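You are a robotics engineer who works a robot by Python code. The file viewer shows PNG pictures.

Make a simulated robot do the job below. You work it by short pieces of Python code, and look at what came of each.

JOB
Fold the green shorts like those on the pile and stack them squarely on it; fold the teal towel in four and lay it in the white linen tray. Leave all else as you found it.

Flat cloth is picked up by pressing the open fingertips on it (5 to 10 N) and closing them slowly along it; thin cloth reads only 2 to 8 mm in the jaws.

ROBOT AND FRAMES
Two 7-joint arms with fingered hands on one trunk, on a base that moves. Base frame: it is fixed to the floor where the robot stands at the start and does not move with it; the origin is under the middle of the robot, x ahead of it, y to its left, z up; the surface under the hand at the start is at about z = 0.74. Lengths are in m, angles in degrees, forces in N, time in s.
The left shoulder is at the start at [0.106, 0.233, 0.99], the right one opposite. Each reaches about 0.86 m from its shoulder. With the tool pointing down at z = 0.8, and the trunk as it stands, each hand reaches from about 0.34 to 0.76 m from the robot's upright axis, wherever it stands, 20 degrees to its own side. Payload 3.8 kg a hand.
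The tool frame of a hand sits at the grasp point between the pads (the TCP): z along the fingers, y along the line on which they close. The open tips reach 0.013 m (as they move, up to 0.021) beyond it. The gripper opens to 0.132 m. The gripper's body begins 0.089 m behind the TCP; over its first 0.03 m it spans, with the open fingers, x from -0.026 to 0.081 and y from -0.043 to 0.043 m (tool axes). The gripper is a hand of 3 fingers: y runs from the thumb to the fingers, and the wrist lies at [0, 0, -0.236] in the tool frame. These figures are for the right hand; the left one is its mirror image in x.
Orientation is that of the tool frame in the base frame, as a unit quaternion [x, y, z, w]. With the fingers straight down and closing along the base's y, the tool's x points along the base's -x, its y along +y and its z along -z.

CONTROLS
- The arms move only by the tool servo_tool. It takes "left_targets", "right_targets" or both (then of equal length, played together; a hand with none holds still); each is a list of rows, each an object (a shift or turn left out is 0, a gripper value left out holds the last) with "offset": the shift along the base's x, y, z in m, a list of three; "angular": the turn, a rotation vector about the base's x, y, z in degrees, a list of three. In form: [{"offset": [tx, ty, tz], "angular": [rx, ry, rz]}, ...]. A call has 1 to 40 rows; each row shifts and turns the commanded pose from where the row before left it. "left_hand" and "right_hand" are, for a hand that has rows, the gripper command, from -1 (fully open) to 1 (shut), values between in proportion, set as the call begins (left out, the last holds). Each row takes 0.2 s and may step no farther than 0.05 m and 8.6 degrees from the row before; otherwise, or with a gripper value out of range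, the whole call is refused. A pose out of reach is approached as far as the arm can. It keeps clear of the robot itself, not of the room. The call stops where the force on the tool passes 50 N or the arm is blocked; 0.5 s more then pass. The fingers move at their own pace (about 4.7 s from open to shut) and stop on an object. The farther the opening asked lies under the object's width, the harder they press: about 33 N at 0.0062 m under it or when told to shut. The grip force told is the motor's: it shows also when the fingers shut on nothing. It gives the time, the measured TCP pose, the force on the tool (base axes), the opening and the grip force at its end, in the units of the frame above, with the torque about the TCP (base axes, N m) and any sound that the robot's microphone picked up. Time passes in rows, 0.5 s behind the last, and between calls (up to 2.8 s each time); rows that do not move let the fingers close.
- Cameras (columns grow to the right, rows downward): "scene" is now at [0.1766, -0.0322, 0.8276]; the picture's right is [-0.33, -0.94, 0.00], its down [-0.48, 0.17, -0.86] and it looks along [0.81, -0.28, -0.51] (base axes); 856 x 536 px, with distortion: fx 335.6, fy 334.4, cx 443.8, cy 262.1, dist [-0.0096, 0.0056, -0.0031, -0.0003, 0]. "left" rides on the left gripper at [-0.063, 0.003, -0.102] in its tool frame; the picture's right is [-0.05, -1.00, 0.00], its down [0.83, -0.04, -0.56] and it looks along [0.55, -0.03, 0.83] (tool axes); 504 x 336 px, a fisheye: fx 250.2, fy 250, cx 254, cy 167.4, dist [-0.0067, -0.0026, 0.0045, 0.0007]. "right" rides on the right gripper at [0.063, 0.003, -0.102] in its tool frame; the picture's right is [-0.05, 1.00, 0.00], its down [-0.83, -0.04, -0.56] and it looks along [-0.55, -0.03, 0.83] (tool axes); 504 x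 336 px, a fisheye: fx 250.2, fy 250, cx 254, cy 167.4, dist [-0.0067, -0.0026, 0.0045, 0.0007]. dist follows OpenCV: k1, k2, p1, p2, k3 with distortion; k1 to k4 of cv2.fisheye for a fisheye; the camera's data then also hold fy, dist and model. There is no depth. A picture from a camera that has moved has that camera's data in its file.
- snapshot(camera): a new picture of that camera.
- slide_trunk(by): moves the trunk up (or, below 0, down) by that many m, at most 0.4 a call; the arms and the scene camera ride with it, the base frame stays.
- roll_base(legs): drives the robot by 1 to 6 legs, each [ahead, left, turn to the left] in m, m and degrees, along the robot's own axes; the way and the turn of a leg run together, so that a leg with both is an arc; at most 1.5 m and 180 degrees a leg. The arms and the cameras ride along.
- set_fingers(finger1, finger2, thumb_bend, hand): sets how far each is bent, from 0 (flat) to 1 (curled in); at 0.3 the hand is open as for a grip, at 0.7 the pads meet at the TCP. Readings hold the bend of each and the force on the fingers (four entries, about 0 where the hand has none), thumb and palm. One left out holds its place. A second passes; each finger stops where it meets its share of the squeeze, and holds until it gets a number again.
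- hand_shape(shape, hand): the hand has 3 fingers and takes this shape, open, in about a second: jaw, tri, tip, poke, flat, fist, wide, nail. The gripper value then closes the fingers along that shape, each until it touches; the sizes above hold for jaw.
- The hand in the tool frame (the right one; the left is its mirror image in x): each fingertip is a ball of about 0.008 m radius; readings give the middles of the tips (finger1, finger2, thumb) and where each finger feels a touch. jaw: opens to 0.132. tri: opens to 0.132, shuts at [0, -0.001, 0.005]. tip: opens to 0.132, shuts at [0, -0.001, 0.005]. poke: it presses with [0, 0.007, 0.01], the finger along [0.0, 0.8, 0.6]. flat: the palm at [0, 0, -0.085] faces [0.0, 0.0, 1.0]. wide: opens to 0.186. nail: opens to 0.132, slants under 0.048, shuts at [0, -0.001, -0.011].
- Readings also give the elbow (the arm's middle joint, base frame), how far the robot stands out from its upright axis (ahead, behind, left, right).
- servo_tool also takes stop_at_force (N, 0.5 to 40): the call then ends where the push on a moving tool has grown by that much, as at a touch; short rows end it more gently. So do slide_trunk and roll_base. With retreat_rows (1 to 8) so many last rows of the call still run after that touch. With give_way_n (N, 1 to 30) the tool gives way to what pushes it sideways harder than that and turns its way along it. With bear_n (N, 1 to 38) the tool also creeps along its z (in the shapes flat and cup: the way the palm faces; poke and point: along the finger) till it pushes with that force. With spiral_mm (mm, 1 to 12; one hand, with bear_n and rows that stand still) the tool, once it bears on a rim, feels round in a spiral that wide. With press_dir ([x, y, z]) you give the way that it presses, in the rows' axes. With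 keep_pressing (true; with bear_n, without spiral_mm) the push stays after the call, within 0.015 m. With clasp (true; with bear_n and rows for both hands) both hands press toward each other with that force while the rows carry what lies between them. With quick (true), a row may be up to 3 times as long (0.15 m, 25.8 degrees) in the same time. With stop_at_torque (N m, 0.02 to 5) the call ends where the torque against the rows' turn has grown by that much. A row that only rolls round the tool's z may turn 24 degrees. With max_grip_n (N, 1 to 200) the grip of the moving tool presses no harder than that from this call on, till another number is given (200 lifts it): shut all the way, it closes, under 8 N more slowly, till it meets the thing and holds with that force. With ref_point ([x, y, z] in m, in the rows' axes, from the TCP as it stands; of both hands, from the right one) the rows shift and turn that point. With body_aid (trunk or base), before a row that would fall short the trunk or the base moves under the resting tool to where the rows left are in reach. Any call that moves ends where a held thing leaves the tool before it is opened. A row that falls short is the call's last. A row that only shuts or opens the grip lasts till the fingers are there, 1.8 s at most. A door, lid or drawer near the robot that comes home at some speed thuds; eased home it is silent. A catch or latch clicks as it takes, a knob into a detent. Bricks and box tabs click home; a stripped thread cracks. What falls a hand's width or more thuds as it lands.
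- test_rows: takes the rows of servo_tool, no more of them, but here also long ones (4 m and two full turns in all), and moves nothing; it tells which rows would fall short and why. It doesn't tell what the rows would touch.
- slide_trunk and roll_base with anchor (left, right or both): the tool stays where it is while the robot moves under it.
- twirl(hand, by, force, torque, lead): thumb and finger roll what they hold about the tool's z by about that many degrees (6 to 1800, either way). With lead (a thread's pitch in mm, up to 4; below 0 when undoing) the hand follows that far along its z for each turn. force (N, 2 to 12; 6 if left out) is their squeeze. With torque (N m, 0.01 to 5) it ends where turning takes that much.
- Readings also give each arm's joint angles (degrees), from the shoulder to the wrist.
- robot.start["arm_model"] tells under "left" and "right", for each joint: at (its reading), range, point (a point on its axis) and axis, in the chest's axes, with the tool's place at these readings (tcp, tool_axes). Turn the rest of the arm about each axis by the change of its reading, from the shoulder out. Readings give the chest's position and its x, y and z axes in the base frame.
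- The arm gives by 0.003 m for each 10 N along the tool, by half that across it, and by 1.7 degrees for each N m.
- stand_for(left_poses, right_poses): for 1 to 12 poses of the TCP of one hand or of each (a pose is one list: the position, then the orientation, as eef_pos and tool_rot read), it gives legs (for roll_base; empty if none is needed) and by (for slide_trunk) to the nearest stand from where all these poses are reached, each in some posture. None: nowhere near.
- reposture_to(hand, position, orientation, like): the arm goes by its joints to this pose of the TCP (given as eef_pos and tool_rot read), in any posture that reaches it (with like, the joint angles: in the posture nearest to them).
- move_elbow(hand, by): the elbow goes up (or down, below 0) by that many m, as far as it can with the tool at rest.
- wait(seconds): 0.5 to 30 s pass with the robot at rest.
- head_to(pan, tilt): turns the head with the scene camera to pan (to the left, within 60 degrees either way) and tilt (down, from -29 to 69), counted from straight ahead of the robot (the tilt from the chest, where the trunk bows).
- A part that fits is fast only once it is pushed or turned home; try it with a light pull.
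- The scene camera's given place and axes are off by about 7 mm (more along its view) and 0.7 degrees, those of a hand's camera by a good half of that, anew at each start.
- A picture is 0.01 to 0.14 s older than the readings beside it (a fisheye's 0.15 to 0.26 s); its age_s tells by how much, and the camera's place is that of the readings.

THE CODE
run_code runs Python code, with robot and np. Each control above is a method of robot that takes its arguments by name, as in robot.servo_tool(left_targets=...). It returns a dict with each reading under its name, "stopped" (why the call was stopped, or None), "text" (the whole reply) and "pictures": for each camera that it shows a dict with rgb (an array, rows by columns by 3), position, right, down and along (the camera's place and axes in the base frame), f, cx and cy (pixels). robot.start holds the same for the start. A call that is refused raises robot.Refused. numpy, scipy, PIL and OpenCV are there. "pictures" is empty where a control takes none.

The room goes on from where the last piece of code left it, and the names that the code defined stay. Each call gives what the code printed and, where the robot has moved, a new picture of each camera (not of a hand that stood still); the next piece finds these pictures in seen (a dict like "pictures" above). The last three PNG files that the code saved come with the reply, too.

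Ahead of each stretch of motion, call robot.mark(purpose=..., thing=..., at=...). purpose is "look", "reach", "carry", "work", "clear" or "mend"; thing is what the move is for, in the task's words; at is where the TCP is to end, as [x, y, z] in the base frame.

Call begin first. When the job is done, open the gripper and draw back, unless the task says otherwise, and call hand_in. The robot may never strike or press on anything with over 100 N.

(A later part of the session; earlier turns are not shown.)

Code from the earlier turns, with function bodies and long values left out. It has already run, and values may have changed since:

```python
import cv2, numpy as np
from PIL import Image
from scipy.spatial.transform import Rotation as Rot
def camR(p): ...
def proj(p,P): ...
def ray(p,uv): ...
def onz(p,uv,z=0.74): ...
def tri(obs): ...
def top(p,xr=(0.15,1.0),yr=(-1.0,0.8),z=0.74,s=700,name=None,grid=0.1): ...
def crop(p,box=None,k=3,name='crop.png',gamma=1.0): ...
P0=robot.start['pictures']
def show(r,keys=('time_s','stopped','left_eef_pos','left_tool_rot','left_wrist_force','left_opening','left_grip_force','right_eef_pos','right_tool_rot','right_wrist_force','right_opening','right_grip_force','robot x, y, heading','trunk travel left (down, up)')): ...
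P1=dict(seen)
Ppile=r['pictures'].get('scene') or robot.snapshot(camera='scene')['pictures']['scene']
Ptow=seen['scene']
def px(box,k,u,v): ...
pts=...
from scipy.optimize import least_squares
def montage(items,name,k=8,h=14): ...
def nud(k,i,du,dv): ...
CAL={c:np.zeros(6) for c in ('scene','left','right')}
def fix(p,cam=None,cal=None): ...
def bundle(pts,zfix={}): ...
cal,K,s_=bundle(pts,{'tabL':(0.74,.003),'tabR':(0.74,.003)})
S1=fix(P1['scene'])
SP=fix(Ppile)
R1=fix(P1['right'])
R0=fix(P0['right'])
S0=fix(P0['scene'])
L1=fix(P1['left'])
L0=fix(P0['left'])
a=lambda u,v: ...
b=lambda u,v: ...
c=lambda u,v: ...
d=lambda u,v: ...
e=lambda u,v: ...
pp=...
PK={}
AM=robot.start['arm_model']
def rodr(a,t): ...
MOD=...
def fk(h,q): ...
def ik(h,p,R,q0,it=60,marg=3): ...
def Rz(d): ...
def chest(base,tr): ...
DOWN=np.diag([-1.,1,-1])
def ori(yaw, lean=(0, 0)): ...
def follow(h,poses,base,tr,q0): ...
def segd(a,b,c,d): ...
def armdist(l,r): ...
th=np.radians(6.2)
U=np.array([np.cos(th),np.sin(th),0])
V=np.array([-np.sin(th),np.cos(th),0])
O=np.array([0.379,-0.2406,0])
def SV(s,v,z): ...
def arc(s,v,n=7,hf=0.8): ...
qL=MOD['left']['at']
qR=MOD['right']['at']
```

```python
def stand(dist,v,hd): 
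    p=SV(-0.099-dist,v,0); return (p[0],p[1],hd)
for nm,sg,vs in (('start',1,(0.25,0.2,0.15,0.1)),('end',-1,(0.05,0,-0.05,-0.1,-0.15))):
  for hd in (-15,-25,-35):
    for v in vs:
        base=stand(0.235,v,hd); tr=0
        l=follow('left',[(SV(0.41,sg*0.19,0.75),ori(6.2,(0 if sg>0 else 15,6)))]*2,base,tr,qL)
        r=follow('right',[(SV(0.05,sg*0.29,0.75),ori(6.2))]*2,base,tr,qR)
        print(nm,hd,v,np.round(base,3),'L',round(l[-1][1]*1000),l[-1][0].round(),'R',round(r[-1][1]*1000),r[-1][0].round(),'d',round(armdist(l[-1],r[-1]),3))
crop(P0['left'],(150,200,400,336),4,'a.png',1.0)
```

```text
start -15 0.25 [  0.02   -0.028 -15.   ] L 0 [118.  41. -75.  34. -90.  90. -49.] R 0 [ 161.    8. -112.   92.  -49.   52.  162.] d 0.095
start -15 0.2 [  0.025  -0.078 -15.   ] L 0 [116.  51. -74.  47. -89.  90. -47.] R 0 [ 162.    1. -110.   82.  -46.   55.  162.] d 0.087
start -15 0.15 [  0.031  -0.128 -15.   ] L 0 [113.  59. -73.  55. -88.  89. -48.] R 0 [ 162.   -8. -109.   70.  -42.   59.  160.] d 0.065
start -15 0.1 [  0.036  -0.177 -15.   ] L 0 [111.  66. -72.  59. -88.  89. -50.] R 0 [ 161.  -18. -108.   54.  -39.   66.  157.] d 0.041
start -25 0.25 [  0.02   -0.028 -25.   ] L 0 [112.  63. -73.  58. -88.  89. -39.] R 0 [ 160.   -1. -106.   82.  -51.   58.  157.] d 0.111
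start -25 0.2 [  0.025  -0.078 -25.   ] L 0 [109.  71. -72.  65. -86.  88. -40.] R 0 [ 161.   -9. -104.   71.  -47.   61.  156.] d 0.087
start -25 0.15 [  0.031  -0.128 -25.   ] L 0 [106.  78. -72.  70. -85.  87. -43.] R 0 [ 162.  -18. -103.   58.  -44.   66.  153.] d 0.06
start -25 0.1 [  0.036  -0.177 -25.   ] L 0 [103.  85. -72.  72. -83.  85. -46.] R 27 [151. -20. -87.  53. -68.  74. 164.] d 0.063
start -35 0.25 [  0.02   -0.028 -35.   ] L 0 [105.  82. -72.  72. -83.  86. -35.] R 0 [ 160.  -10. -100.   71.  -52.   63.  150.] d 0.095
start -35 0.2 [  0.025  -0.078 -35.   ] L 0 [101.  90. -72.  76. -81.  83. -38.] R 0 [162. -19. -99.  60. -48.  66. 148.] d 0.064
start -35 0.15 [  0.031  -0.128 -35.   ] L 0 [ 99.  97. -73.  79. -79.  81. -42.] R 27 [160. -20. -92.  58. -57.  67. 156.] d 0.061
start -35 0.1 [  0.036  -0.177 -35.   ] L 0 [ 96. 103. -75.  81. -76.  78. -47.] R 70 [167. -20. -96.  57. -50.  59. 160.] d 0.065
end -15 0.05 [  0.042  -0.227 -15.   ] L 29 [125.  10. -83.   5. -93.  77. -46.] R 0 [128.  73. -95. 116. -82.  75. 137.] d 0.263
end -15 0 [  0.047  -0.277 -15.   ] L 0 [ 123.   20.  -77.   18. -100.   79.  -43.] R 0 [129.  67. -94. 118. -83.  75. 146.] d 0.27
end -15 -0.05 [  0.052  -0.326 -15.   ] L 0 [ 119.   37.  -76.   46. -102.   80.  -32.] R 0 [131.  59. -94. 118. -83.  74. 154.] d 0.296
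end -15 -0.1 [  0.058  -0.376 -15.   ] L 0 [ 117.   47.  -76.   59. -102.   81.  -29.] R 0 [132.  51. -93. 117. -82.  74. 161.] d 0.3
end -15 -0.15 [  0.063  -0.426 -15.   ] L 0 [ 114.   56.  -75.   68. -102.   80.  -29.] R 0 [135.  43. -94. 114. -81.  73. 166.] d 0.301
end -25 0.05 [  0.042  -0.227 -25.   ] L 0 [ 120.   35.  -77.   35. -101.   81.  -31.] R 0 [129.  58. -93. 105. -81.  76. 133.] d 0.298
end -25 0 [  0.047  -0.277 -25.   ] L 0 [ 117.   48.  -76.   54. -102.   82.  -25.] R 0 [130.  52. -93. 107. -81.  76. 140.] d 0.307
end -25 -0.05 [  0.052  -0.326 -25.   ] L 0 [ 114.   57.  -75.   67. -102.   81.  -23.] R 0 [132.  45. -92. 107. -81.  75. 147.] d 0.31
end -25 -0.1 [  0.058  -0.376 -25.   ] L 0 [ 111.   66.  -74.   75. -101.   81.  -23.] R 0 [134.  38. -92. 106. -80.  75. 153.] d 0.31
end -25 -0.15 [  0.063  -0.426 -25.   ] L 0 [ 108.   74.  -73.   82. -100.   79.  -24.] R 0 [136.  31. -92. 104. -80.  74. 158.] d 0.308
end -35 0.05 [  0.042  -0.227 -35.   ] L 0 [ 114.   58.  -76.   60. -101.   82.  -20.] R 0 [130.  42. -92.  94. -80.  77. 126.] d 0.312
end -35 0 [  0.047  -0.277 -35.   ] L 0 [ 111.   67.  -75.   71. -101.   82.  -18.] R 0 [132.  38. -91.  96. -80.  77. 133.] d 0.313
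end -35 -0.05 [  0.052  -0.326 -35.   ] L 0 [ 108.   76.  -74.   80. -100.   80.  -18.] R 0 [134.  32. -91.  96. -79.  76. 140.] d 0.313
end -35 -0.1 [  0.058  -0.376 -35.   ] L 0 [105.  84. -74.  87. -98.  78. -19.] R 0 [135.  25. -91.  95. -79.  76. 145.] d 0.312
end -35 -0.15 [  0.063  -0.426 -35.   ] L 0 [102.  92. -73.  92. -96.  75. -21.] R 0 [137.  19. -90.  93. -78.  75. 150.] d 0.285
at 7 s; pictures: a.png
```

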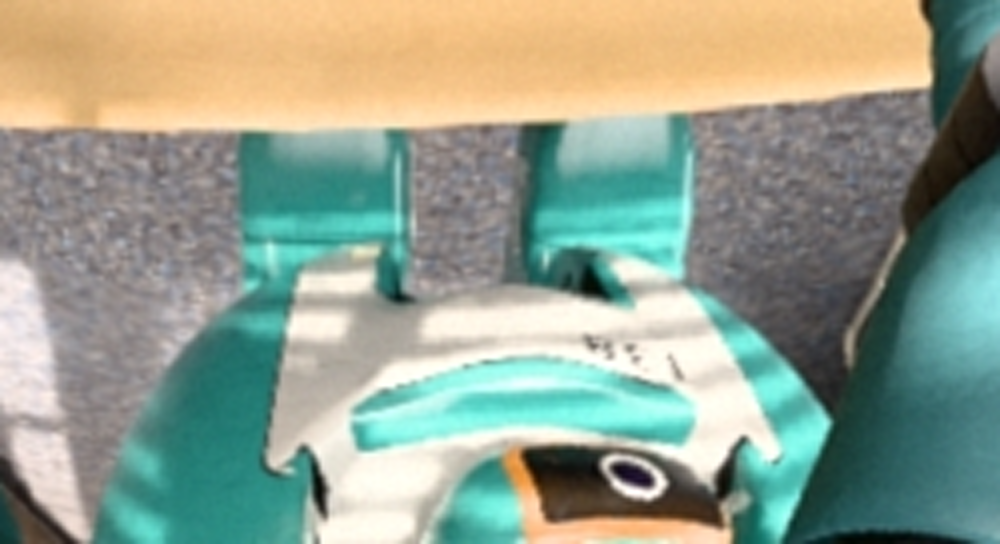

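```python
for tr in (0,0.05):
 for nm,sg,vs in (('start',1,(0.34,0.30,0.26)),('end',-1,(0,-0.06,-0.12))):
  for hd in (-15,-22,-30):
    for v in vs:
        base=stand(0.235,v,hd)
        l=follow('left',[(SV(0.44,sg*0.175,0.75),ori(6.2,(0,6)))]*2,base,tr,qL)
        r=follow('right',[(SV(0.045,sg*0.295,0.75),ori(6.2))]*2,base,tr,qR)
        print(tr,nm,hd,v,np.round(base,3),'L',round(l[-1][1]*1000),l[-1][0].round(),'R',round(r[-1][1]*1000),r[-1][0].round(),'d',round(armdist(l[-1],r[-1]),3))
```

```text
0 start -15 0.34 [  0.01    0.061 -15.   ] L 55 [124.  20. -81.   5. -85.  88. -57.] R 0 [ 153.   25. -108.  106.  -66.   56.  168.] d 0.082
0 start -15 0.3 [  0.015   0.022 -15.   ] L 38 [123.  23. -80.   5. -86.  88. -60.] R 0 [ 161.   15. -114.  100.  -53.   50.  164.] d 0.063
0 start -15 0.26 [  0.019  -0.018 -15.   ] L 24 [121.  34. -80.  22. -86.  88. -54.] R 0 [ 162.    9. -112.   94.  -49.   51.  163.] d 0.074
0 start -22 0.34 [  0.01    0.061 -22.   ] L 29 [122.  28. -80.   5. -86.  89. -58.] R 0 [ 149.   18. -101.   99.  -68.   63.  165.] d 0.08
0 start -22 0.3 [  0.015   0.022 -22.   ] L 14 [120.  39. -80.  22. -85.  88. -52.] R 0 [ 158.   10. -108.   93.  -55.   55.  160.] d 0.089
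0 start -22 0.26 [  0.019  -0.018 -22.   ] L 0 [118.  42. -74.  23. -90.  90. -55.] R 0 [ 161.    3. -108.   87.  -50.   55.  159.] d 0.067
0 start -30 0.34 [  0.01    0.061 -30.   ] L 0 [118.  41. -75.  14. -90.  90. -55.] R 0 [149.  10. -98.  91. -67.  65. 158.] d 0.086
0 start -30 0.3 [  0.015   0.022 -30.   ] L 0 [114.  56. -74.  38. -88.  89. -46.] R 0 [151.   4. -97.  85. -65.  65. 159.] d 0.098
0 start -30 0.26 [  0.019  -0.018 -30.   ] L 0 [111.  64. -73.  48. -87.  89. -44.] R 0 [ 160.   -4. -103.   79.  -51.   60.  154.] d 0.086
0 end -15 0 [  0.047  -0.277 -15.   ] L 60 [124.  19. -81.   5. -85.  88. -56.] R 0 [129.  68. -94. 119. -83.  75. 146.] d 0.295
0 end -15 -0.06 [  0.053  -0.336 -15.   ] L 34 [123.  24. -80.   5. -86.  89. -61.] R 0 [131.  59. -94. 119. -83.  74. 155.] d 0.27
0 end -15 -0.12 [  0.06   -0.396 -15.   ] L 14 [121.  37. -80.  22. -85.  88. -57.] R 0 [133.  49. -93. 117. -82.  74. 163.] d 0.286
0 end -22 0 [  0.047  -0.277 -22.   ] L 33 [122.  27. -80.   5. -86.  89. -57.] R 0 [130.  57. -93. 112. -82.  75. 142.] d 0.288
0 end -22 -0.06 [  0.053  -0.336 -22.   ] L 10 [120.  40. -80.  22. -85.  88. -53.] R 0 [132.  49. -93. 112. -81.  75. 151.] d 0.306
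0 end -22 -0.12 [  0.06   -0.396 -22.   ] L 0 [115.  51. -74.  36. -89.  90. -51.] R 0 [134.  40. -92. 110. -81.  74. 158.] d 0.302
0 end -30 0 [  0.047  -0.277 -30.   ] L 4 [119.  41. -79.  16. -86.  89. -53.] R 0 [131.  46. -92. 103. -80.  76. 137.] d 0.307
0 end -30 -0.06 [  0.053  -0.336 -30.   ] L 0 [113.  58. -74.  41. -88.  89. -45.] R 0 [133.  38. -92. 103. -80.  75. 145.] d 0.333
0 end -30 -0.12 [  0.06   -0.396 -30.   ] L 0 [109.  69. -72.  54. -87.  88. -44.] R 0 [135.  30. -91. 102. -79.  75. 152.] d 0.308
0.05 start -15 0.34 [  0.01    0.061 -15.   ] L 76 [113.  18. -82.   6. -83.  83. -57.] R 0 [ 145.   18. -115.  101.  -64.   48.  164.] d 0.088
0.05 start -15 0.3 [  0.015   0.022 -15.   ] L 59 [112.  20. -81.   5. -84.  83. -60.] R 0 [ 151.   10. -118.   96.  -53.   44.  161.] d 0.067
0.05 start -15 0.26 [  0.019  -0.018 -15.   ] L 45 [110.  31. -81.  22. -84.  83. -54.] R 0 [ 151.    4. -116.   90.  -50.   46.  160.] d 0.087
0.05 start -22 0.34 [  0.01    0.061 -22.   ] L 51 [110.  33. -81.  22. -84.  82. -49.] R 0 [ 137.   14. -104.   95.  -73.   59.  163.] d 0.12
0.05 start -22 0.3 [  0.015   0.022 -22.   ] L 34 [109.  36. -81.  22. -84.  83. -52.] R 0 [ 142.    7. -106.   89.  -66.   56.  162.] d 0.099
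0.05 start -22 0.26 [  0.019  -0.018 -22.   ] L 19 [108.  39. -81.  22. -83.  83. -55.] R 0 [ 150.   -2. -112.   83.  -51.   50.  156.] d 0.076
0.05 start -30 0.34 [  0.01    0.061 -30.   ] L 22 [107.  42. -81.  22. -83.  83. -50.] R 0 [ 137.    6. -101.   87.  -71.   62.  156.] d 0.109
0.05 start -30 0.3 [  0.015   0.022 -30.   ] L 3 [107.  38. -79.   8. -83.  84. -61.] R 0 [ 139.   -0. -100.   81.  -69.   62.  157.] d 0.063
0.05 start -30 0.26 [  0.019  -0.018 -30.   ] L 0 [103.  53. -76.  33. -86.  84. -51.] R 0 [ 143.   -7. -101.   75.  -63.   61.  156.] d 0.081
0.05 end -15 0 [  0.047  -0.277 -15.   ] L 80 [113.  18. -83.   7. -82.  82. -56.] R 0 [ 119.   62. -100.  113.  -87.   68.  144.] d 0.3
0.05 end -15 -0.06 [  0.053  -0.336 -15.   ] L 55 [111.  31. -84.  26. -81.  80. -50.] R 0 [121.  54. -99. 114. -87.  68. 153.] d 0.314
0.05 end -15 -0.12 [  0.06   -0.396 -15.   ] L 34 [110.  34. -81.  22. -84.  83. -57.] R 0 [123.  45. -98. 112. -87.  68. 161.] d 0.287
0.05 end -22 0 [  0.047  -0.277 -22.   ] L 51 [111.  26. -84.   9. -80.  82. -56.] R 0 [120.  52. -98. 106. -85.  69. 140.] d 0.299
0.05 end -22 -0.06 [  0.053  -0.336 -22.   ] L 30 [109.  37. -81.  22. -84.  83. -53.] R 0 [122.  44. -97. 107. -85.  69. 148.] d 0.306
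0.05 end -22 -0.12 [  0.06   -0.396 -22.   ] L 7 [108.  40. -81.  19. -83.  84. -59.] R 0 [124.  36. -97. 105. -85.  69. 156.] d 0.274
0.05 end -30 0 [  0.047  -0.277 -30.   ] L 27 [107.  41. -81.  22. -83.  83. -50.] R 0 [121.  41. -97.  97. -83.  70. 134.] d 0.322
0.05 end -30 -0.06 [  0.053  -0.336 -30.   ] L 0 [106.  43. -76.  16. -86.  85. -57.] R 0 [123.  34. -96.  98. -83.  70. 142.] d 0.287
0.05 end -30 -0.12 [  0.06   -0.396 -30.   ] L 0 [101.  59. -76.  42. -85.  83. -49.] R 0 [125.  26. -96.  97. -83.  70. 149.] d 0.304
at 7 s; pictures: none, as the robot has not moved
```

```python
def inchest(p,cp,ca):
    ca=np.array(ca); q=dict(p); q['position']=ca@(p['position']-cp)
    for k in ('right','down','along'): q[k]=ca@p[k]
    return q
c0=(np.array([0.0581,0,0.9842]),[[0.8328,0,-0.5536],[0,1,0],[0.5536,0,0.8328]]); c1=(np.array([-0.0176,0,1.1836]),[[0.9928,0,-0.1199],[0,1,0],[0.1199,0,0.9928]])
A0=inchest(L0,*c0); A1=inchest(L1,*c1)
for n,u0,u1 in (('tipL',(229,264.5),(235,246)),('tipR',(302.5,264),(311,246)),('138',(306,289),(315,319)),('notch',(250,274),(250,290))):
    X,er=tri([(A0,u0),(A1,u1)]); print(n,X,np.round(er,4),'at trunk0',c0[0]+np.array(c0[1]).T@X)
print(robot.stand_for(left_poses=[list(SV(0.44,0.175,0.75))+list(Rot.from_matrix(ori(6.2)).as_quat())],right_poses=[list(SV(0.045,0.295,0.75))+list(Rot.from_matrix(ori(6.2)).as_quat())]))
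```

```text
tipL [ 0.1447  0.0866 -0.3217] [0.0075 0.0075] at trunk0 [0.0005 0.0866 0.6362]
tipR [ 0.1484 -0.0792 -0.3223] [0.0002 0.0002] at trunk0 [ 0.0032 -0.0792  0.6336]
138 [ 0.1839 -0.0429 -0.1314] [0.0025 0.0025] at trunk0 [ 0.1385 -0.0429  0.773 ]
notch [ 0.1857  0.0492 -0.1861] [0.0003 0.0003] at trunk0 [0.1097 0.0492 0.7264]
{'stopped': None, 'text': 'legs: [[0.225, -0.075, 0.0], [0.0, 0.0, -15.0]]\nby: -0.1', 'legs': [[0.225, -0.075, 0.0], [0.0, 0.0, -15.0]], 'by': -0.1, 'pictures': {}}
at 7 s; pictures: scene
```

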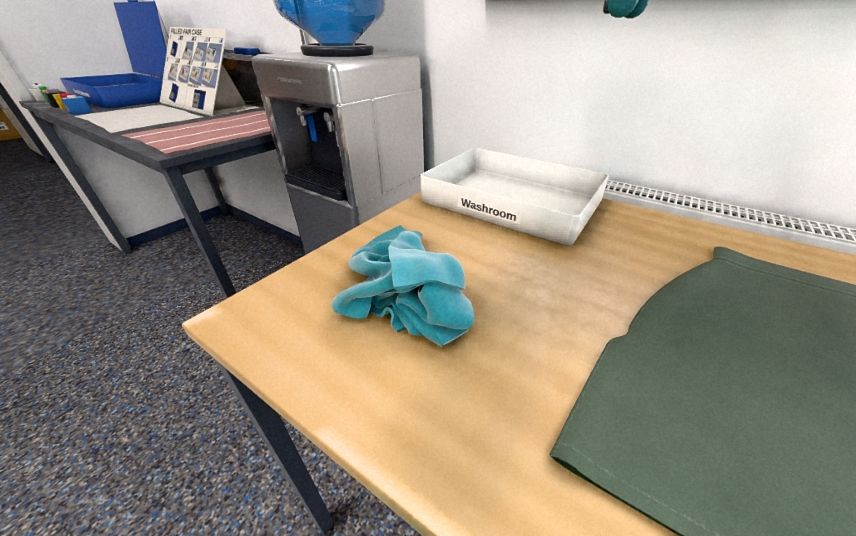

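```python
ST_={}
def upd(r):
    ST_.update({k:v for k,v in r.items() if k not in('pictures',)}); return r
def pose(h): return np.array(ST_[h+'_eef_pos']),Rot.from_quat(ST_[h+'_tool_rot']).as_matrix()
def mkrows(p0,R0_,way):
    rows=[]
    for p,R in way:
        rows.append({'offset':[float(x) for x in (np.array(p)-p0)],'angular':[float(x) for x in np.degrees(Rot.from_matrix(R@R0_.T).as_rotvec())]}); p0=np.array(p); R0_=R
    return rows
def virt(base,p,R):
    # a world pose seen from stand `base`, re-expressed at the present stand
    cur=ST_['robot x, y, heading']; Q=Rz(cur[2]-base[2])
    return np.array([cur[0],cur[1],0])+Q@(np.array(p)-np.array([base[0],base[1],0])),Q@R
def test(base=None,**ways):
    kw={}
    for h,w in ways.items():
        if base is not None: w=[virt(base,p,R) for p,R in w]
        kw[h+'_targets']=mkrows(*pose(h),w)
    return robot.test_rows(**kw)['text']
robot.mark(purpose="reach",thing="green shorts",at=[0.437,0.063,0.89])
r=upd(robot.slide_trunk(by=-0.17)); show(r); print(r['chest position'],r['chest axes'])
gL=SV(0.44,0.175,0.75); gR=SV(0.045,0.295,0.75); up=np.array([0,0,0.07])
for base in [stand(0.21,0.29,-28),stand(0.21,0.33,-28),stand(0.21,0.29,-20),stand(0.21,0.33,-35)]:
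    print(np.round(base,3),test(base,left=[(gL+up,ori(6.2)),(gL,ori(6.2))],right=[(gR+up,ori(6.2)),(gR,ori(6.2))]))
```

```text
time_s 9.2
stopped None
left_eef_pos [0.4362, 0.0635, 0.8958]
left_tool_rot [0.0, 1.0, -0.001, -0.003]
left_wrist_force [0.0, -0.1, 0.1]
left_opening 0.1319
left_grip_force 0.1
right_eef_pos [0.3834, -0.3331, 0.9597]
right_tool_rot [-0.002, 1.0, 0.002, -0.004]
right_wrist_force [0.1, -0.6, -0.1]
right_opening 0.1319
right_grip_force 0.0
robot x, y, heading [-0.0011, -0.0002, 0.1]
trunk travel left (down, up) [-0.311, 0.171]
[0.0533, 0.0001, 1.0118] [[0.8494, 0.0, -0.5278], [0.0, 1.0, -0.0001], [0.5278, 0.0, 0.8494]]
[  0.04    0.014 -28.   ] every row is in reach
left fingertips at the last pose, as now bent (base frame): [[0.651, 0.395, 0.744], [0.631, 0.381, 0.744], [0.725, 0.265, 0.745]]
right fingertips at the last pose, as now bent (base frame): [[0.237, 0.258, 0.744], [0.257, 0.272, 0.744], [0.331, 0.142, 0.746]]
[  0.036   0.054 -28.   ] every row is in reach
left fingertips at the last pose, as now bent (base frame): [[0.674, 0.362, 0.744], [0.654, 0.348, 0.744], [0.748, 0.232, 0.745]]
right fingertips at the last pose, as now bent (base frame): [[0.26, 0.225, 0.744], [0.279, 0.239, 0.744], [0.353, 0.109, 0.746]]
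[  0.04    0.014 -20.   ] every row is in reach
left fingertips at the last pose, as now bent (base frame): [[0.7, 0.3, 0.744], [0.678, 0.29, 0.744], [0.755, 0.161, 0.745]]
right fingertips at the last pose, as now bent (base frame): [[0.271, 0.223, 0.744], [0.292, 0.233, 0.744], [0.347, 0.094, 0.746]]
[  0.036   0.054 -35.   ] every row is in reach
left fingertips at the last pose, as now bent (base frame): [[0.625, 0.441, 0.744], [0.607, 0.425, 0.744], [0.714, 0.321, 0.745]]
right fingertips at the last pose, as now bent (base frame): [[0.23, 0.255, 0.744], [0.248, 0.271, 0.744], [0.337, 0.151, 0.746]]
at 9 s; pictures: scene, right, left
```

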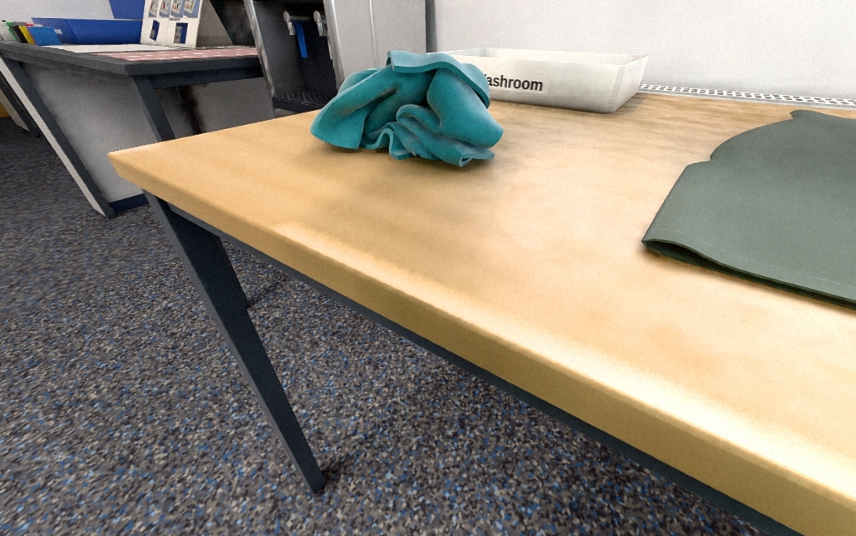

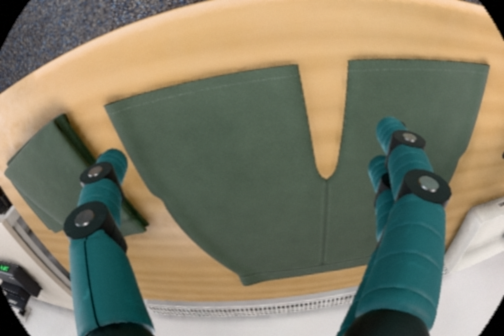

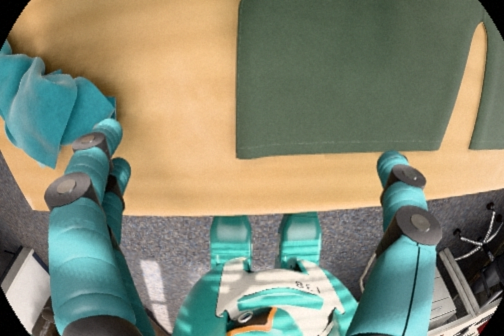

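```python
from scipy.interpolate import PchipInterpolator
from scipy.spatial.transform import Slerp
Ptow2=fix(seen['scene'],'scene'); L2=fix(seen['left'],'left')
def gv(o): return float(np.clip(1-2*o/0.132,-1,1))
def plan(ways,step=0.04,ang=7.5,ease=True,n=None):
    # ways: {hand:[(p,R),...]} equal length; smooth path from present pose
    W={h:[pose(h)]+[(np.array(p,float),R) for p,R in w] for h,w in ways.items()}
    m=len(next(iter(W.values())))
    seg=[max(max(np.linalg.norm(w[i+1][0]-w[i][0])/step,np.degrees(Rot.from_matrix(w[i+1][1]@w[i][1].T).magnitude())/ang,1e-3) for w in W.values()) for i in range(m-1)]
    T=np.r_[0,np.cumsum(seg)]
    N=n or int(np.ceil(T[-1]))+(1 if ease else 0)
    while True:
        wts=np.ones(N)
        if ease and N>2: wts[0]=.55; wts[-1]=.45
        t=np.minimum(np.cumsum(wts)/wts.sum()*T[-1],T[-1])
        out={}; ok=True
        for h,w in W.items():
            Ps=np.array([x[0] for x in w])
            P=PchipInterpolator(T,Ps)(t) if m>2 else Ps[0]+(Ps[1]-Ps[0])*(t/T[-1])[:,None]
            Rs=Slerp(T,Rot.from_matrix([x[1] for x in w]))(t).as_matrix()
            rows=mkrows(*w[0],list(zip(P,Rs))); out[h+'_targets']=rows
            ok&=all(np.linalg.norm(r['offset'])<0.0495 and np.linalg.norm(r['angular'])<8.5 for r in rows)
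        if ok: return out
        N+=1
def brief(r):
    print('t',r.get('time_s'),'stopped',r['stopped'],'base',r.get('robot x, y, heading'))
    for h in ('left','right'):
        print(' ',h,r[h+'_eef_pos'],r[h+'_tool_rot'],'F',r[h+'_wrist_force'],'open',r[h+'_opening'],'grip',r[h+'_grip_force'],'ff',r[h+'_finger forces'],'q',r[h+'_joint angles'])
    extra=[l for l in r['text'].split('\n') if not any(l.startswith(x) for x in ('time_s','left_','right_','trunk travel','robot x','stands out','chest','head pan'))]
    if extra: print('  ',extra)
def go(left=None,right=None,lo=None,ro=None,step=0.04,ang=7.5,ease=True,n=None,quiet=False,**kw):
    ways={h:w for h,w in (('left',left),('right',right)) if w is not None}
    rows=plan(ways,step,ang,ease,n)
    if lo is not None: kw['left_hand']=gv(lo)
    if ro is not None: kw['right_hand']=gv(ro)
    N=len(next(iter(rows.values())))
    for i in range(0,N,40):
        r=upd(robot.servo_tool(**{k:v[i:i+40] for k,v in rows.items()},**kw))
        if r['stopped']: break
    if not quiet: brief(r)
    return r
def drive(x,y,hd,**kw):
    cx,cy,ch=ST_['robot x, y, heading']; d=Rz(-ch)@np.array([x-cx,y-cy,0]); a=np.radians(hd-ch)
    # an arc leg: undo the turn's effect on the way
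    if abs(a)>1e-3:
        M=np.array([[np.sin(a),np.cos(a)-1],[1-np.cos(a),np.sin(a)]])/a; d=np.linalg.solve(M,d[:2])
    r=upd(robot.roll_base(legs=[[float(d[0]),float(d[1]),float(hd-ch)]],**kw)); brief(r); return r
def mark(pu,th_,at): robot.mark(purpose=pu,thing=th_,at=[float(x) for x in at])
mark("reach","green shorts",gL+up)
r=drive(0.038,0.03,-26)
```

```text
t 11.1 stopped None base [0.0415, 0.0292, -26.5]
  left [0.4573, -0.1087, 0.8949] [0.23, 0.973, 0.001, -0.002] F [0.0, -0.2, 0.0] open 0.1319 grip 0.0 ff [0.0, 0.1, 0.0, 0.1, 0.1, 0.0] q [112.6, 48.7, -49.6, 112.1, -81.8, 111.2, -0.3]
  right [0.2326, -0.4392, 0.9596] [0.227, 0.974, 0.003, -0.005] F [0.1, 0.1, 0.0] open 0.1319 grip 0.1 ff [0.0, 0.0, 0.0, 0.1, 0.0, 0.0] q [85.1, 101.2, -19.7, 120.7, -62.7, 110.3, 142.6]
at 11 s; pictures: scene, right, left
```

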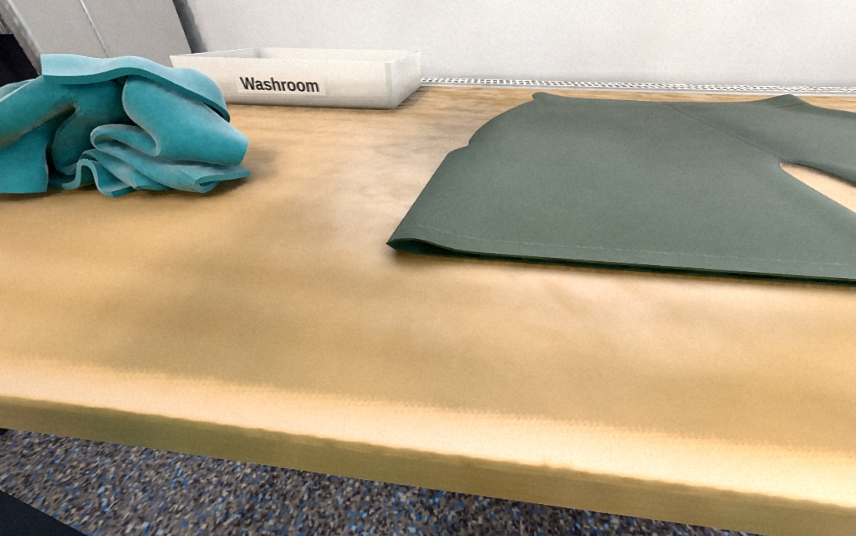

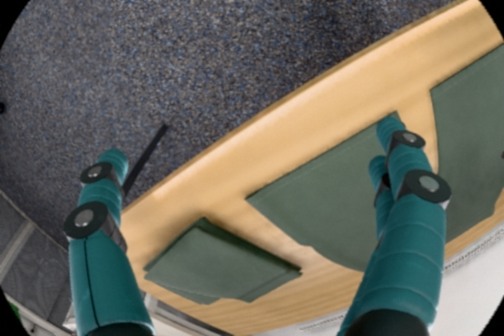

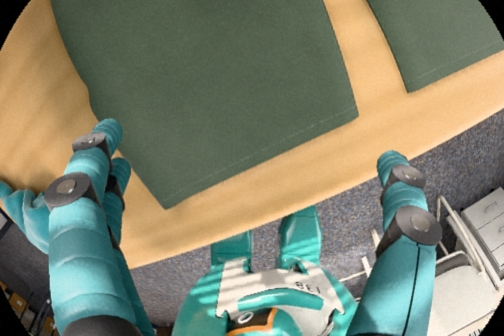

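```python
Ptow3=fix(seen['scene'],'scene')
print('hemLo px',proj(Ptow3,K['hemLo']),proj(fix(seen['left'],'left'),K['hemLo']))
Z=np.array([0,0,1.])
wl=[(np.array([0.68,-0.02,0.86]),ori(-8)),(gL+0.05*Z,ori(6.2))]
wr=[(np.array([0.37,-0.20,0.87]),ori(-8)),(gR+0.05*Z,ori(6.2))]
print(test(left=wl,right=wr))
r=go(left=wl,right=wr,lo=0.056,ro=0.056)
print(r['left_elbow'],r['right_elbow'],r['left_fingertips'],r['right_fingertips'])
```

```text
hemLo px [386.4836 243.7278] [164.3865 209.4821]
every row is in reach
left fingertips at the last pose, as now bent (base frame): [[0.801, 0.056, 0.795], [0.777, 0.053, 0.795], [0.806, -0.094, 0.796]]
right fingertips at the last pose, as now bent (base frame): [[0.372, 0.13, 0.795], [0.396, 0.133, 0.795], [0.4, -0.017, 0.796]]
t 14.6 stopped None base [0.0417, 0.0293, -26.6]
  left [0.797, -0.0198, 0.7995] [-0.054, 0.999, -0.003, 0.0] F [-0.2, -0.2, 0.0] open 0.0554 grip 0.0 ff [0.1, 0.0, 0.0, 0.0, 0.0, 0.0] q [114.6, 50.8, -70.0, 40.3, -91.6, 92.7, -42.1]
  right [0.392, 0.0575, 0.7995] [-0.054, 0.999, 0.001, 0.001] F [0.0, -0.1, 0.0] open 0.0557 grip 0.1 ff [0.1, 0.0, 0.0, 0.1, 0.0, 0.0] q [132.1, 9.8, -78.2, 95.1, -83.6, 85.4, 170.6]
   ["left joints allow a turn about the tool's z of: [130.0, -210.0]", "right joints allow a turn about the tool's z of: [0.0, -340.0]"]
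[0.5551, 0.157, 1.021] [0.3459, -0.2383, 1.0561] [[-0.0117, 0.035, 0.0055], [0.0112, 0.0346, 0.0046], [-0.0004, -0.0375, 0.0046]] [[0.0122, 0.0357, 0.0049], [-0.012, 0.036, 0.0052], [-0.0003, -0.0369, 0.0037]]
at 15 s; pictures: scene, right, left
```

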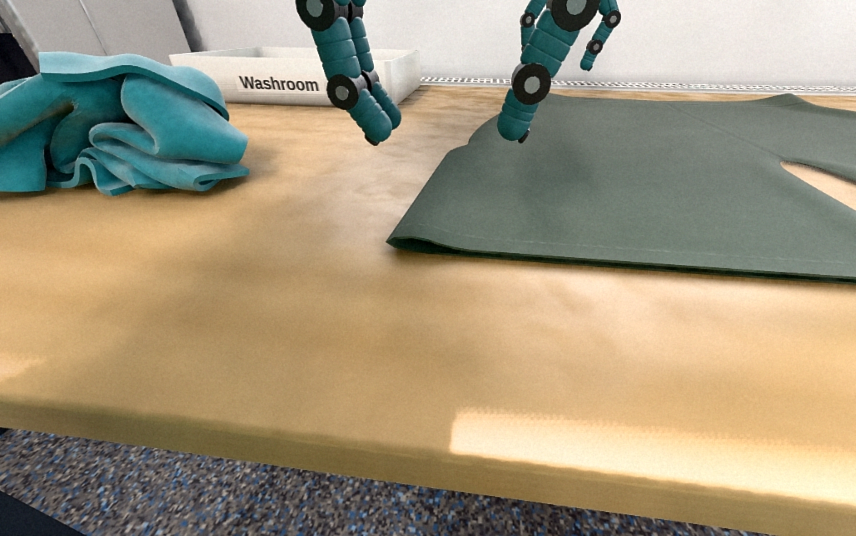

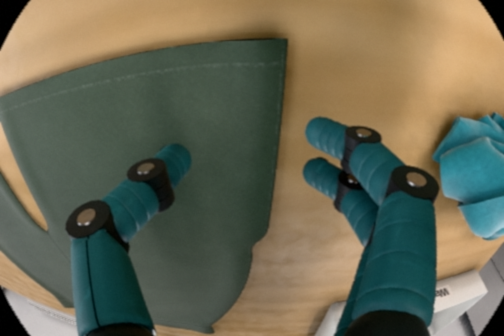

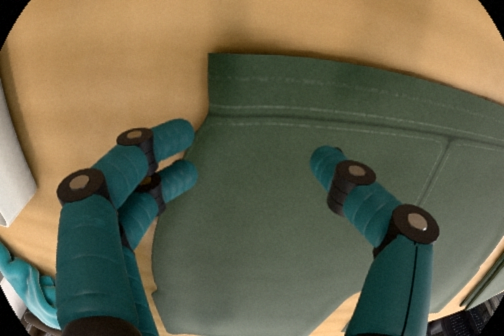

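```python
def cam(c): return fix(seen[c],c)
def tips(h):
    p,R=pose(h); return p+np.array(ST_[h+'_fingertips'])@R.T
def topm(p,xr,yr,z,s,name,marks=(),grid=0.02,gamma=0.7):
    im=top(p,xr,yr,z,s,None,grid); im=(255*(im/255.)**gamma).astype(np.uint8)
    for m in marks: cv2.circle(im,(int((yr[1]-m[1])*s),int((xr[1]-m[0])*s)),int(0.008*s),(255,255,0),1)
    Image.fromarray(im).save(name)
topm(cam('left'),(0.70,0.90),(-0.14,0.10),0.748,3500,'a.png',tips('left'))
topm(cam('right'),(0.30,0.50),(-0.06,0.18),0.748,3500,'b.png',tips('right'))
print(tips('right'),proj(cam('scene'),tips('right')),proj(cam('right'),tips('right')),proj(cam('left'),tips('left')))
```

```text
[[0.376  0.0917 0.7946]
 [0.4001 0.0946 0.7944]
 [0.3963 0.0209 0.7957]] [[368.5327 135.3863]
 [380.4486 124.6673]
 [507.186  132.7055]] [[320.9321 120.5681]
 [317.5703 161.7877]
 [178.135  150.2443]] [[173.026  130.9787]
 [178.3072 171.6346]
 [321.489  159.1918]]
at 15 s; pictures: a.png, b.png
```

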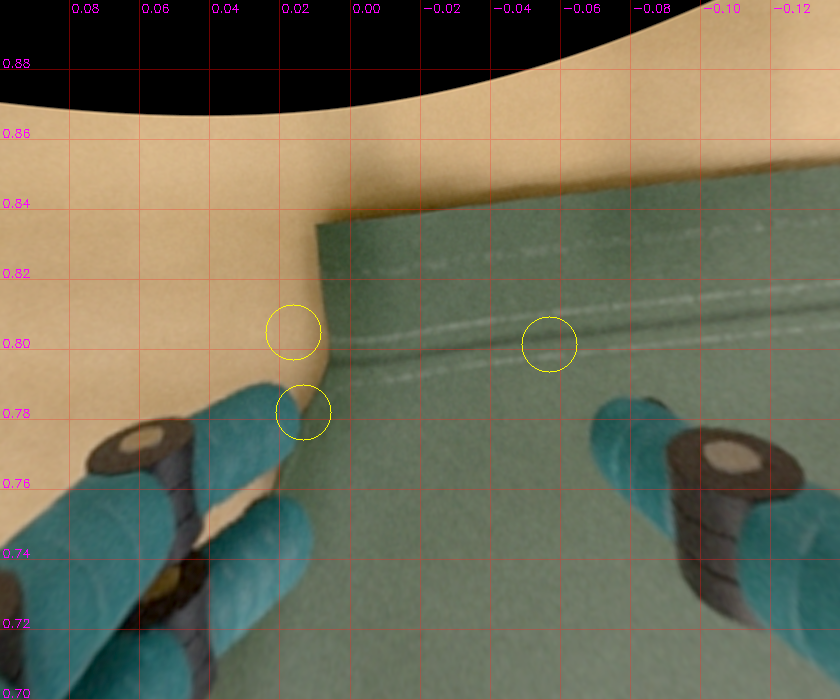

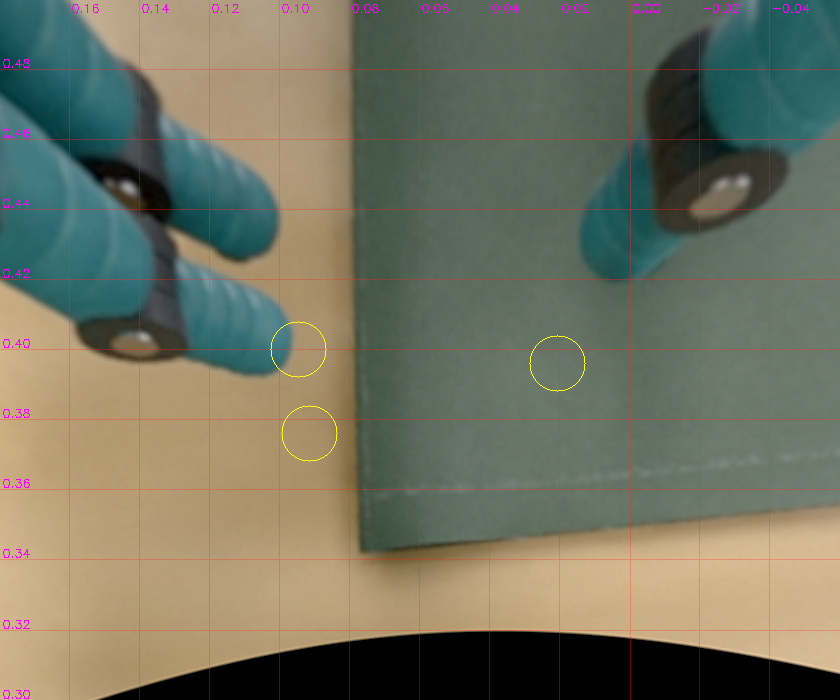

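```python
gL=np.array([0.809,-0.011,0.75]); gR=np.array([0.388,0.059,0.75])
mark("reach","green shorts",gL)
r=go(left=[(gL+0.012*Z,ori(6.2))],right=[(gR+0.012*Z,ori(5))],step=0.02)
def rows0(n,d=(0,0,0)): return [{'offset':[float(x) for x in d]} for _ in range(n)]
r=upd(robot.servo_tool(left_targets=rows0(4),right_targets=rows0(4),bear_n=7)); brief(r)
```

```text
t 15.8 stopped None base [0.0417, 0.0293, -26.6]
  left [0.8092, -0.0102, 0.7618] [-0.055, 0.998, 0.002, 0.0] F [0.2, -0.1, 0.0] open 0.0554 grip 0.1 ff [0.0, 0.0, 0.0, 0.0, 0.0, 0.0] q [112.2, 47.3, -70.7, 32.6, -92.2, 89.3, -47.1]
  right [0.3882, 0.0589, 0.7623] [-0.044, 0.999, 0.001, 0.001] F [-0.2, -0.3, 0.4] open 0.0557 grip 0.1 ff [0.1, 0.0, 0.0, 0.0, 0.1, 0.0] q [133.4, 9.0, -85.6, 95.7, -83.3, 77.6, 172.4]
   ["left joints allow a turn about the tool's z of: [120.0, -220.0]", "right joints allow a turn about the tool's z of: [0.0, -340.0]"]
t 16.8 stopped None base [0.0417, 0.0293, -26.6]
  left [0.8096, -0.0112, 0.7551] [-0.054, 0.999, -0.002, 0.002] F [-0.8, 0.6, 6.3] open 0.0548 grip 0.0 ff [0.1, 0.0, 0.1, 0.0, 0.0, 0.1] q [111.5, 47.1, -70.6, 32.4, -92.2, 88.3, -47.3]
  right [0.388, 0.0596, 0.7545] [-0.044, 0.999, 0.002, 0.002] F [0.1, -0.1, 3.7] open 0.056 grip 0.0 ff [2.5, 0.1, 0.0, 0.0, 0.1, 0.0] q [132.6, 8.6, -86.3, 95.5, -84.2, 76.9, 172.5]
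   ["left joints allow a turn about the tool's z of: [120.0, -220.0]", "right joints allow a turn about the tool's z of: [0.0, -340.0]"]
at 17 s; pictures: scene, right, left
```

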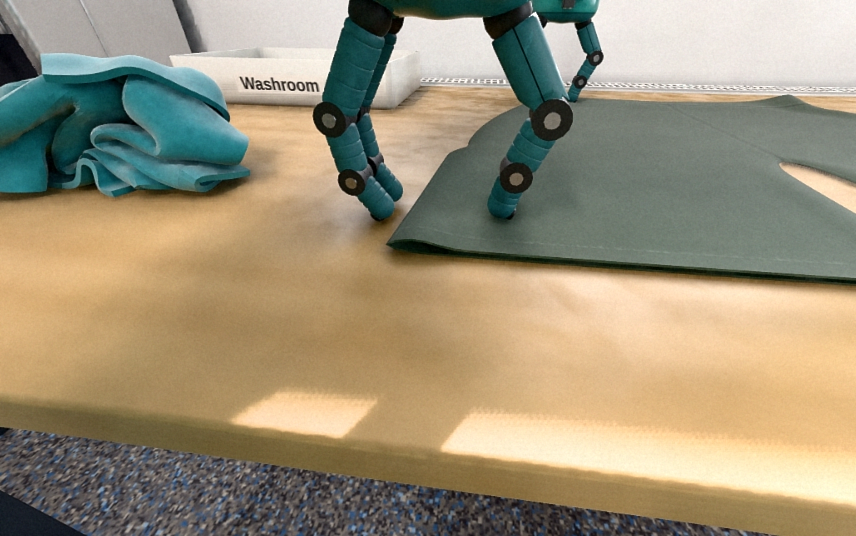

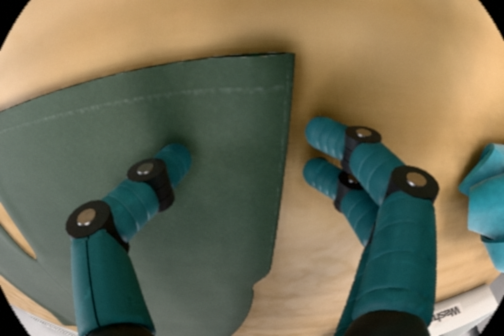

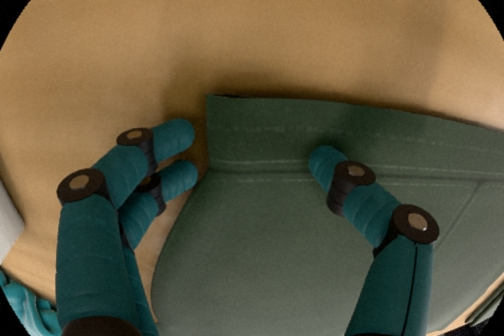

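```python
mark("work","green shorts",gL-0.02*V)
rw=rows0(1)+rows0(9,-0.0022*V)+rows0(3)
r=upd(robot.servo_tool(left_targets=rw,right_targets=rw,left_hand=1,right_hand=1,bear_n=7)); brief(r)
```

```text
t 22.6 stopped None base [0.0417, 0.0293, -26.6]
  left [0.8115, -0.03, 0.7533] [-0.054, 0.999, -0.001, 0.002] F [-2.3, 2.3, 7.3] open 0.0101 grip 32.7 ff [0.1, 0.1, 0.0, 0.0, 0.1, 0.0] q [113.9, 39.7, -71.2, 19.6, -92.7, 88.0, -52.4]
  right [0.3901, 0.0407, 0.7542] [-0.044, 0.999, 0.001, 0.0] F [0.8, 1.5, 6.6] open 0.0067 grip 32.6 ff [0.1, 0.0, 0.1, 0.0, 0.0, 0.1] q [132.0, 11.7, -86.7, 97.8, -84.3, 77.0, 171.6]
   ["left joints allow a turn about the tool's z of: [120.0, -220.0]", "right joints allow a turn about the tool's z of: [0.0, -340.0]"]
at 23 s; pictures: scene, right, left
```

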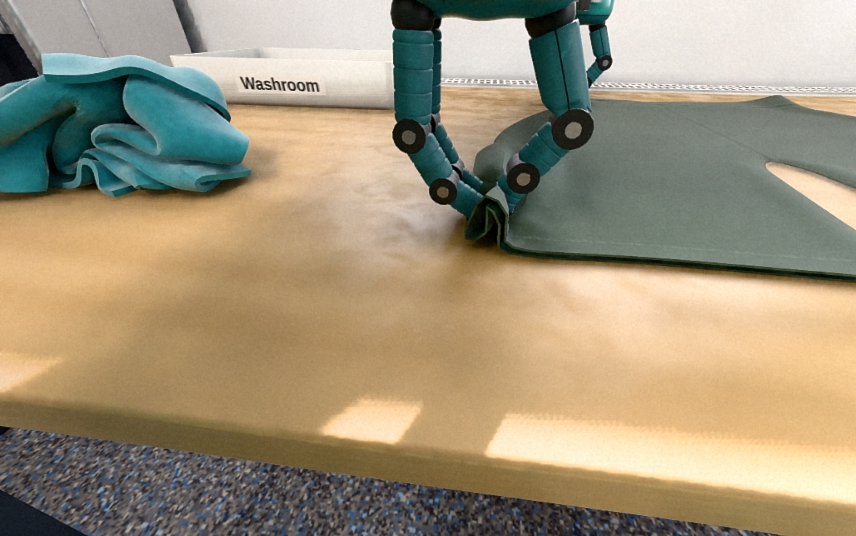

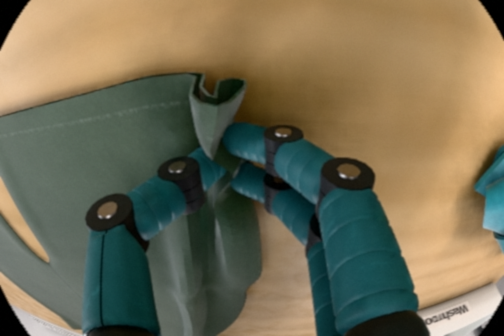

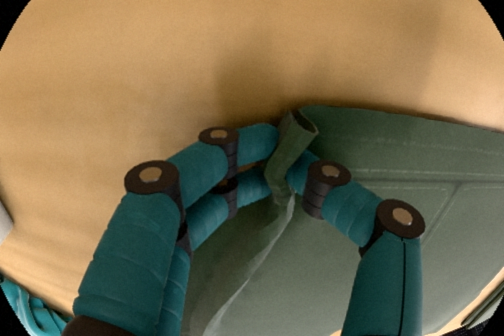

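```python
S=cam('scene')
def sv(p): p=np.array(p); return np.array([(p-O)@U,(p-O)@V,p[2]])
for k,old,new in (('crotch',(781,163),(768,162)),('waistR',(790,94),(779,95))):
    print(k,proj(S,K[k]),[ (dv,proj(S,K[k]+dv*V).round(1)) for dv in (0.01,0.02)])
crop(S,(700,70,856,220),6,'a.png',0.7)
crop(Ptow3,(700,70,856,220),6,'b.png',0.7)
print(sv(pose('left')[0]),sv(pose('right')[0]),sv([0.0417,0.0293,0]))
def ori2(yaw,fwd=0,lft=0):
    # fingers lean fwd (deg, along yaw) and lft (deg, to the left of it)
    return Rz(yaw)@rodr([0,-1,0],np.radians(fwd))@rodr([1,0,0],np.radians(lft))@DOWN
print(ori2(0,20,0)[:,2],ori2(0,0,20)[:,2])
B=stand(0.205,0.09,-26.6)
v0=0.015
print(test(left=[(SV(0.45,v0+0.105,0.853),ori2(6.2,10,0))],right=[(SV(0.05,v0+0.15,0.945),ori2(3,0,0))]))
for f,l in ((20,15),(25,20),(30,25)):
  print(test(B,left=[(SV(0.45,v0-0.105,0.853),ori2(6.2,10,0)),(SV(0.452,v0-0.135,0.78),ori2(6.2,f,l))],right=[(SV(0.05,v0-0.06,0.945),ori2(3,0,0)),(SV(0.042,v0-0.25,0.78),ori2(5,0,30))]))
```

```text
crotch [784.0074 160.7409] [(0.01, array([772. , 160.3])), (0.02, array([760.1, 159.8]))]
waistR [789.1629  95.0049] [(0.01, array([782.1,  94.9])), (0.02, array([775. ,  94.7]))]
[0.4527 0.1627 0.7533] [0.0414 0.2785 0.7542] [-0.3062  0.3047  0.    ]
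[ 0.342   0.     -0.9397] [ 0.      0.342  -0.9397]
every row is in reach
left fingertips at the last pose, as now bent (base frame): [[0.826, -0.076, 0.849], [0.802, -0.078, 0.845], [0.816, -0.094, 0.847]]
right fingertips at the last pose, as now bent (base frame): [[0.399, -0.076, 0.94], [0.423, -0.074, 0.938], [0.412, -0.091, 0.94]]
left hand would fall short: row 2 (row 2: the arm is stretched; short by 0.011 m and 2.0 degrees; the last pose is in reach with the trunk moved by -0.1 m; with body_aid the robot looks for a place from which the rows are in reach)
left fingertips at the last pose, as now bent (base frame): [[0.828, -0.1, 0.778], [0.806, -0.102, 0.77], [0.82, -0.117, 0.769]]
right fingertips at the last pose, as now bent (base frame): [[0.409, -0.261, 0.773], [0.432, -0.257, 0.772], [0.422, -0.273, 0.766]]
left hand would fall short: row 2 (row 2: the arm is stretched; short by 0.012 m and 4.0 degrees; the last pose is in reach with the trunk moved by -0.1 m; with body_aid the robot looks for a place from which the rows are in reach)
left fingertips at the last pose, as now bent (base frame): [[0.828, -0.1, 0.778], [0.807, -0.102, 0.768], [0.822, -0.116, 0.768]]
right fingertips at the last pose, as now bent (base frame): [[0.409, -0.261, 0.773], [0.432, -0.257, 0.772], [0.422, -0.273, 0.766]]
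left hand would fall short: row 2 (row 2: the arm is stretched; short by 0.017 m and 6.0 degrees; the last pose is in reach with the trunk moved by -0.1 m; with body_aid the robot looks for a place from which the rows are in reach)
left fingertips at the last pose, as now bent (base frame): [[0.828, -0.099, 0.779], [0.807, -0.102, 0.767], [0.823, -0.115, 0.767]]
right fingertips at the last pose, as now bent (base frame): [[0.409, -0.261, 0.773], [0.432, -0.257, 0.772], [0.422, -0.273, 0.766]]
at 23 s; pictures: scene, a.png, b.png
```

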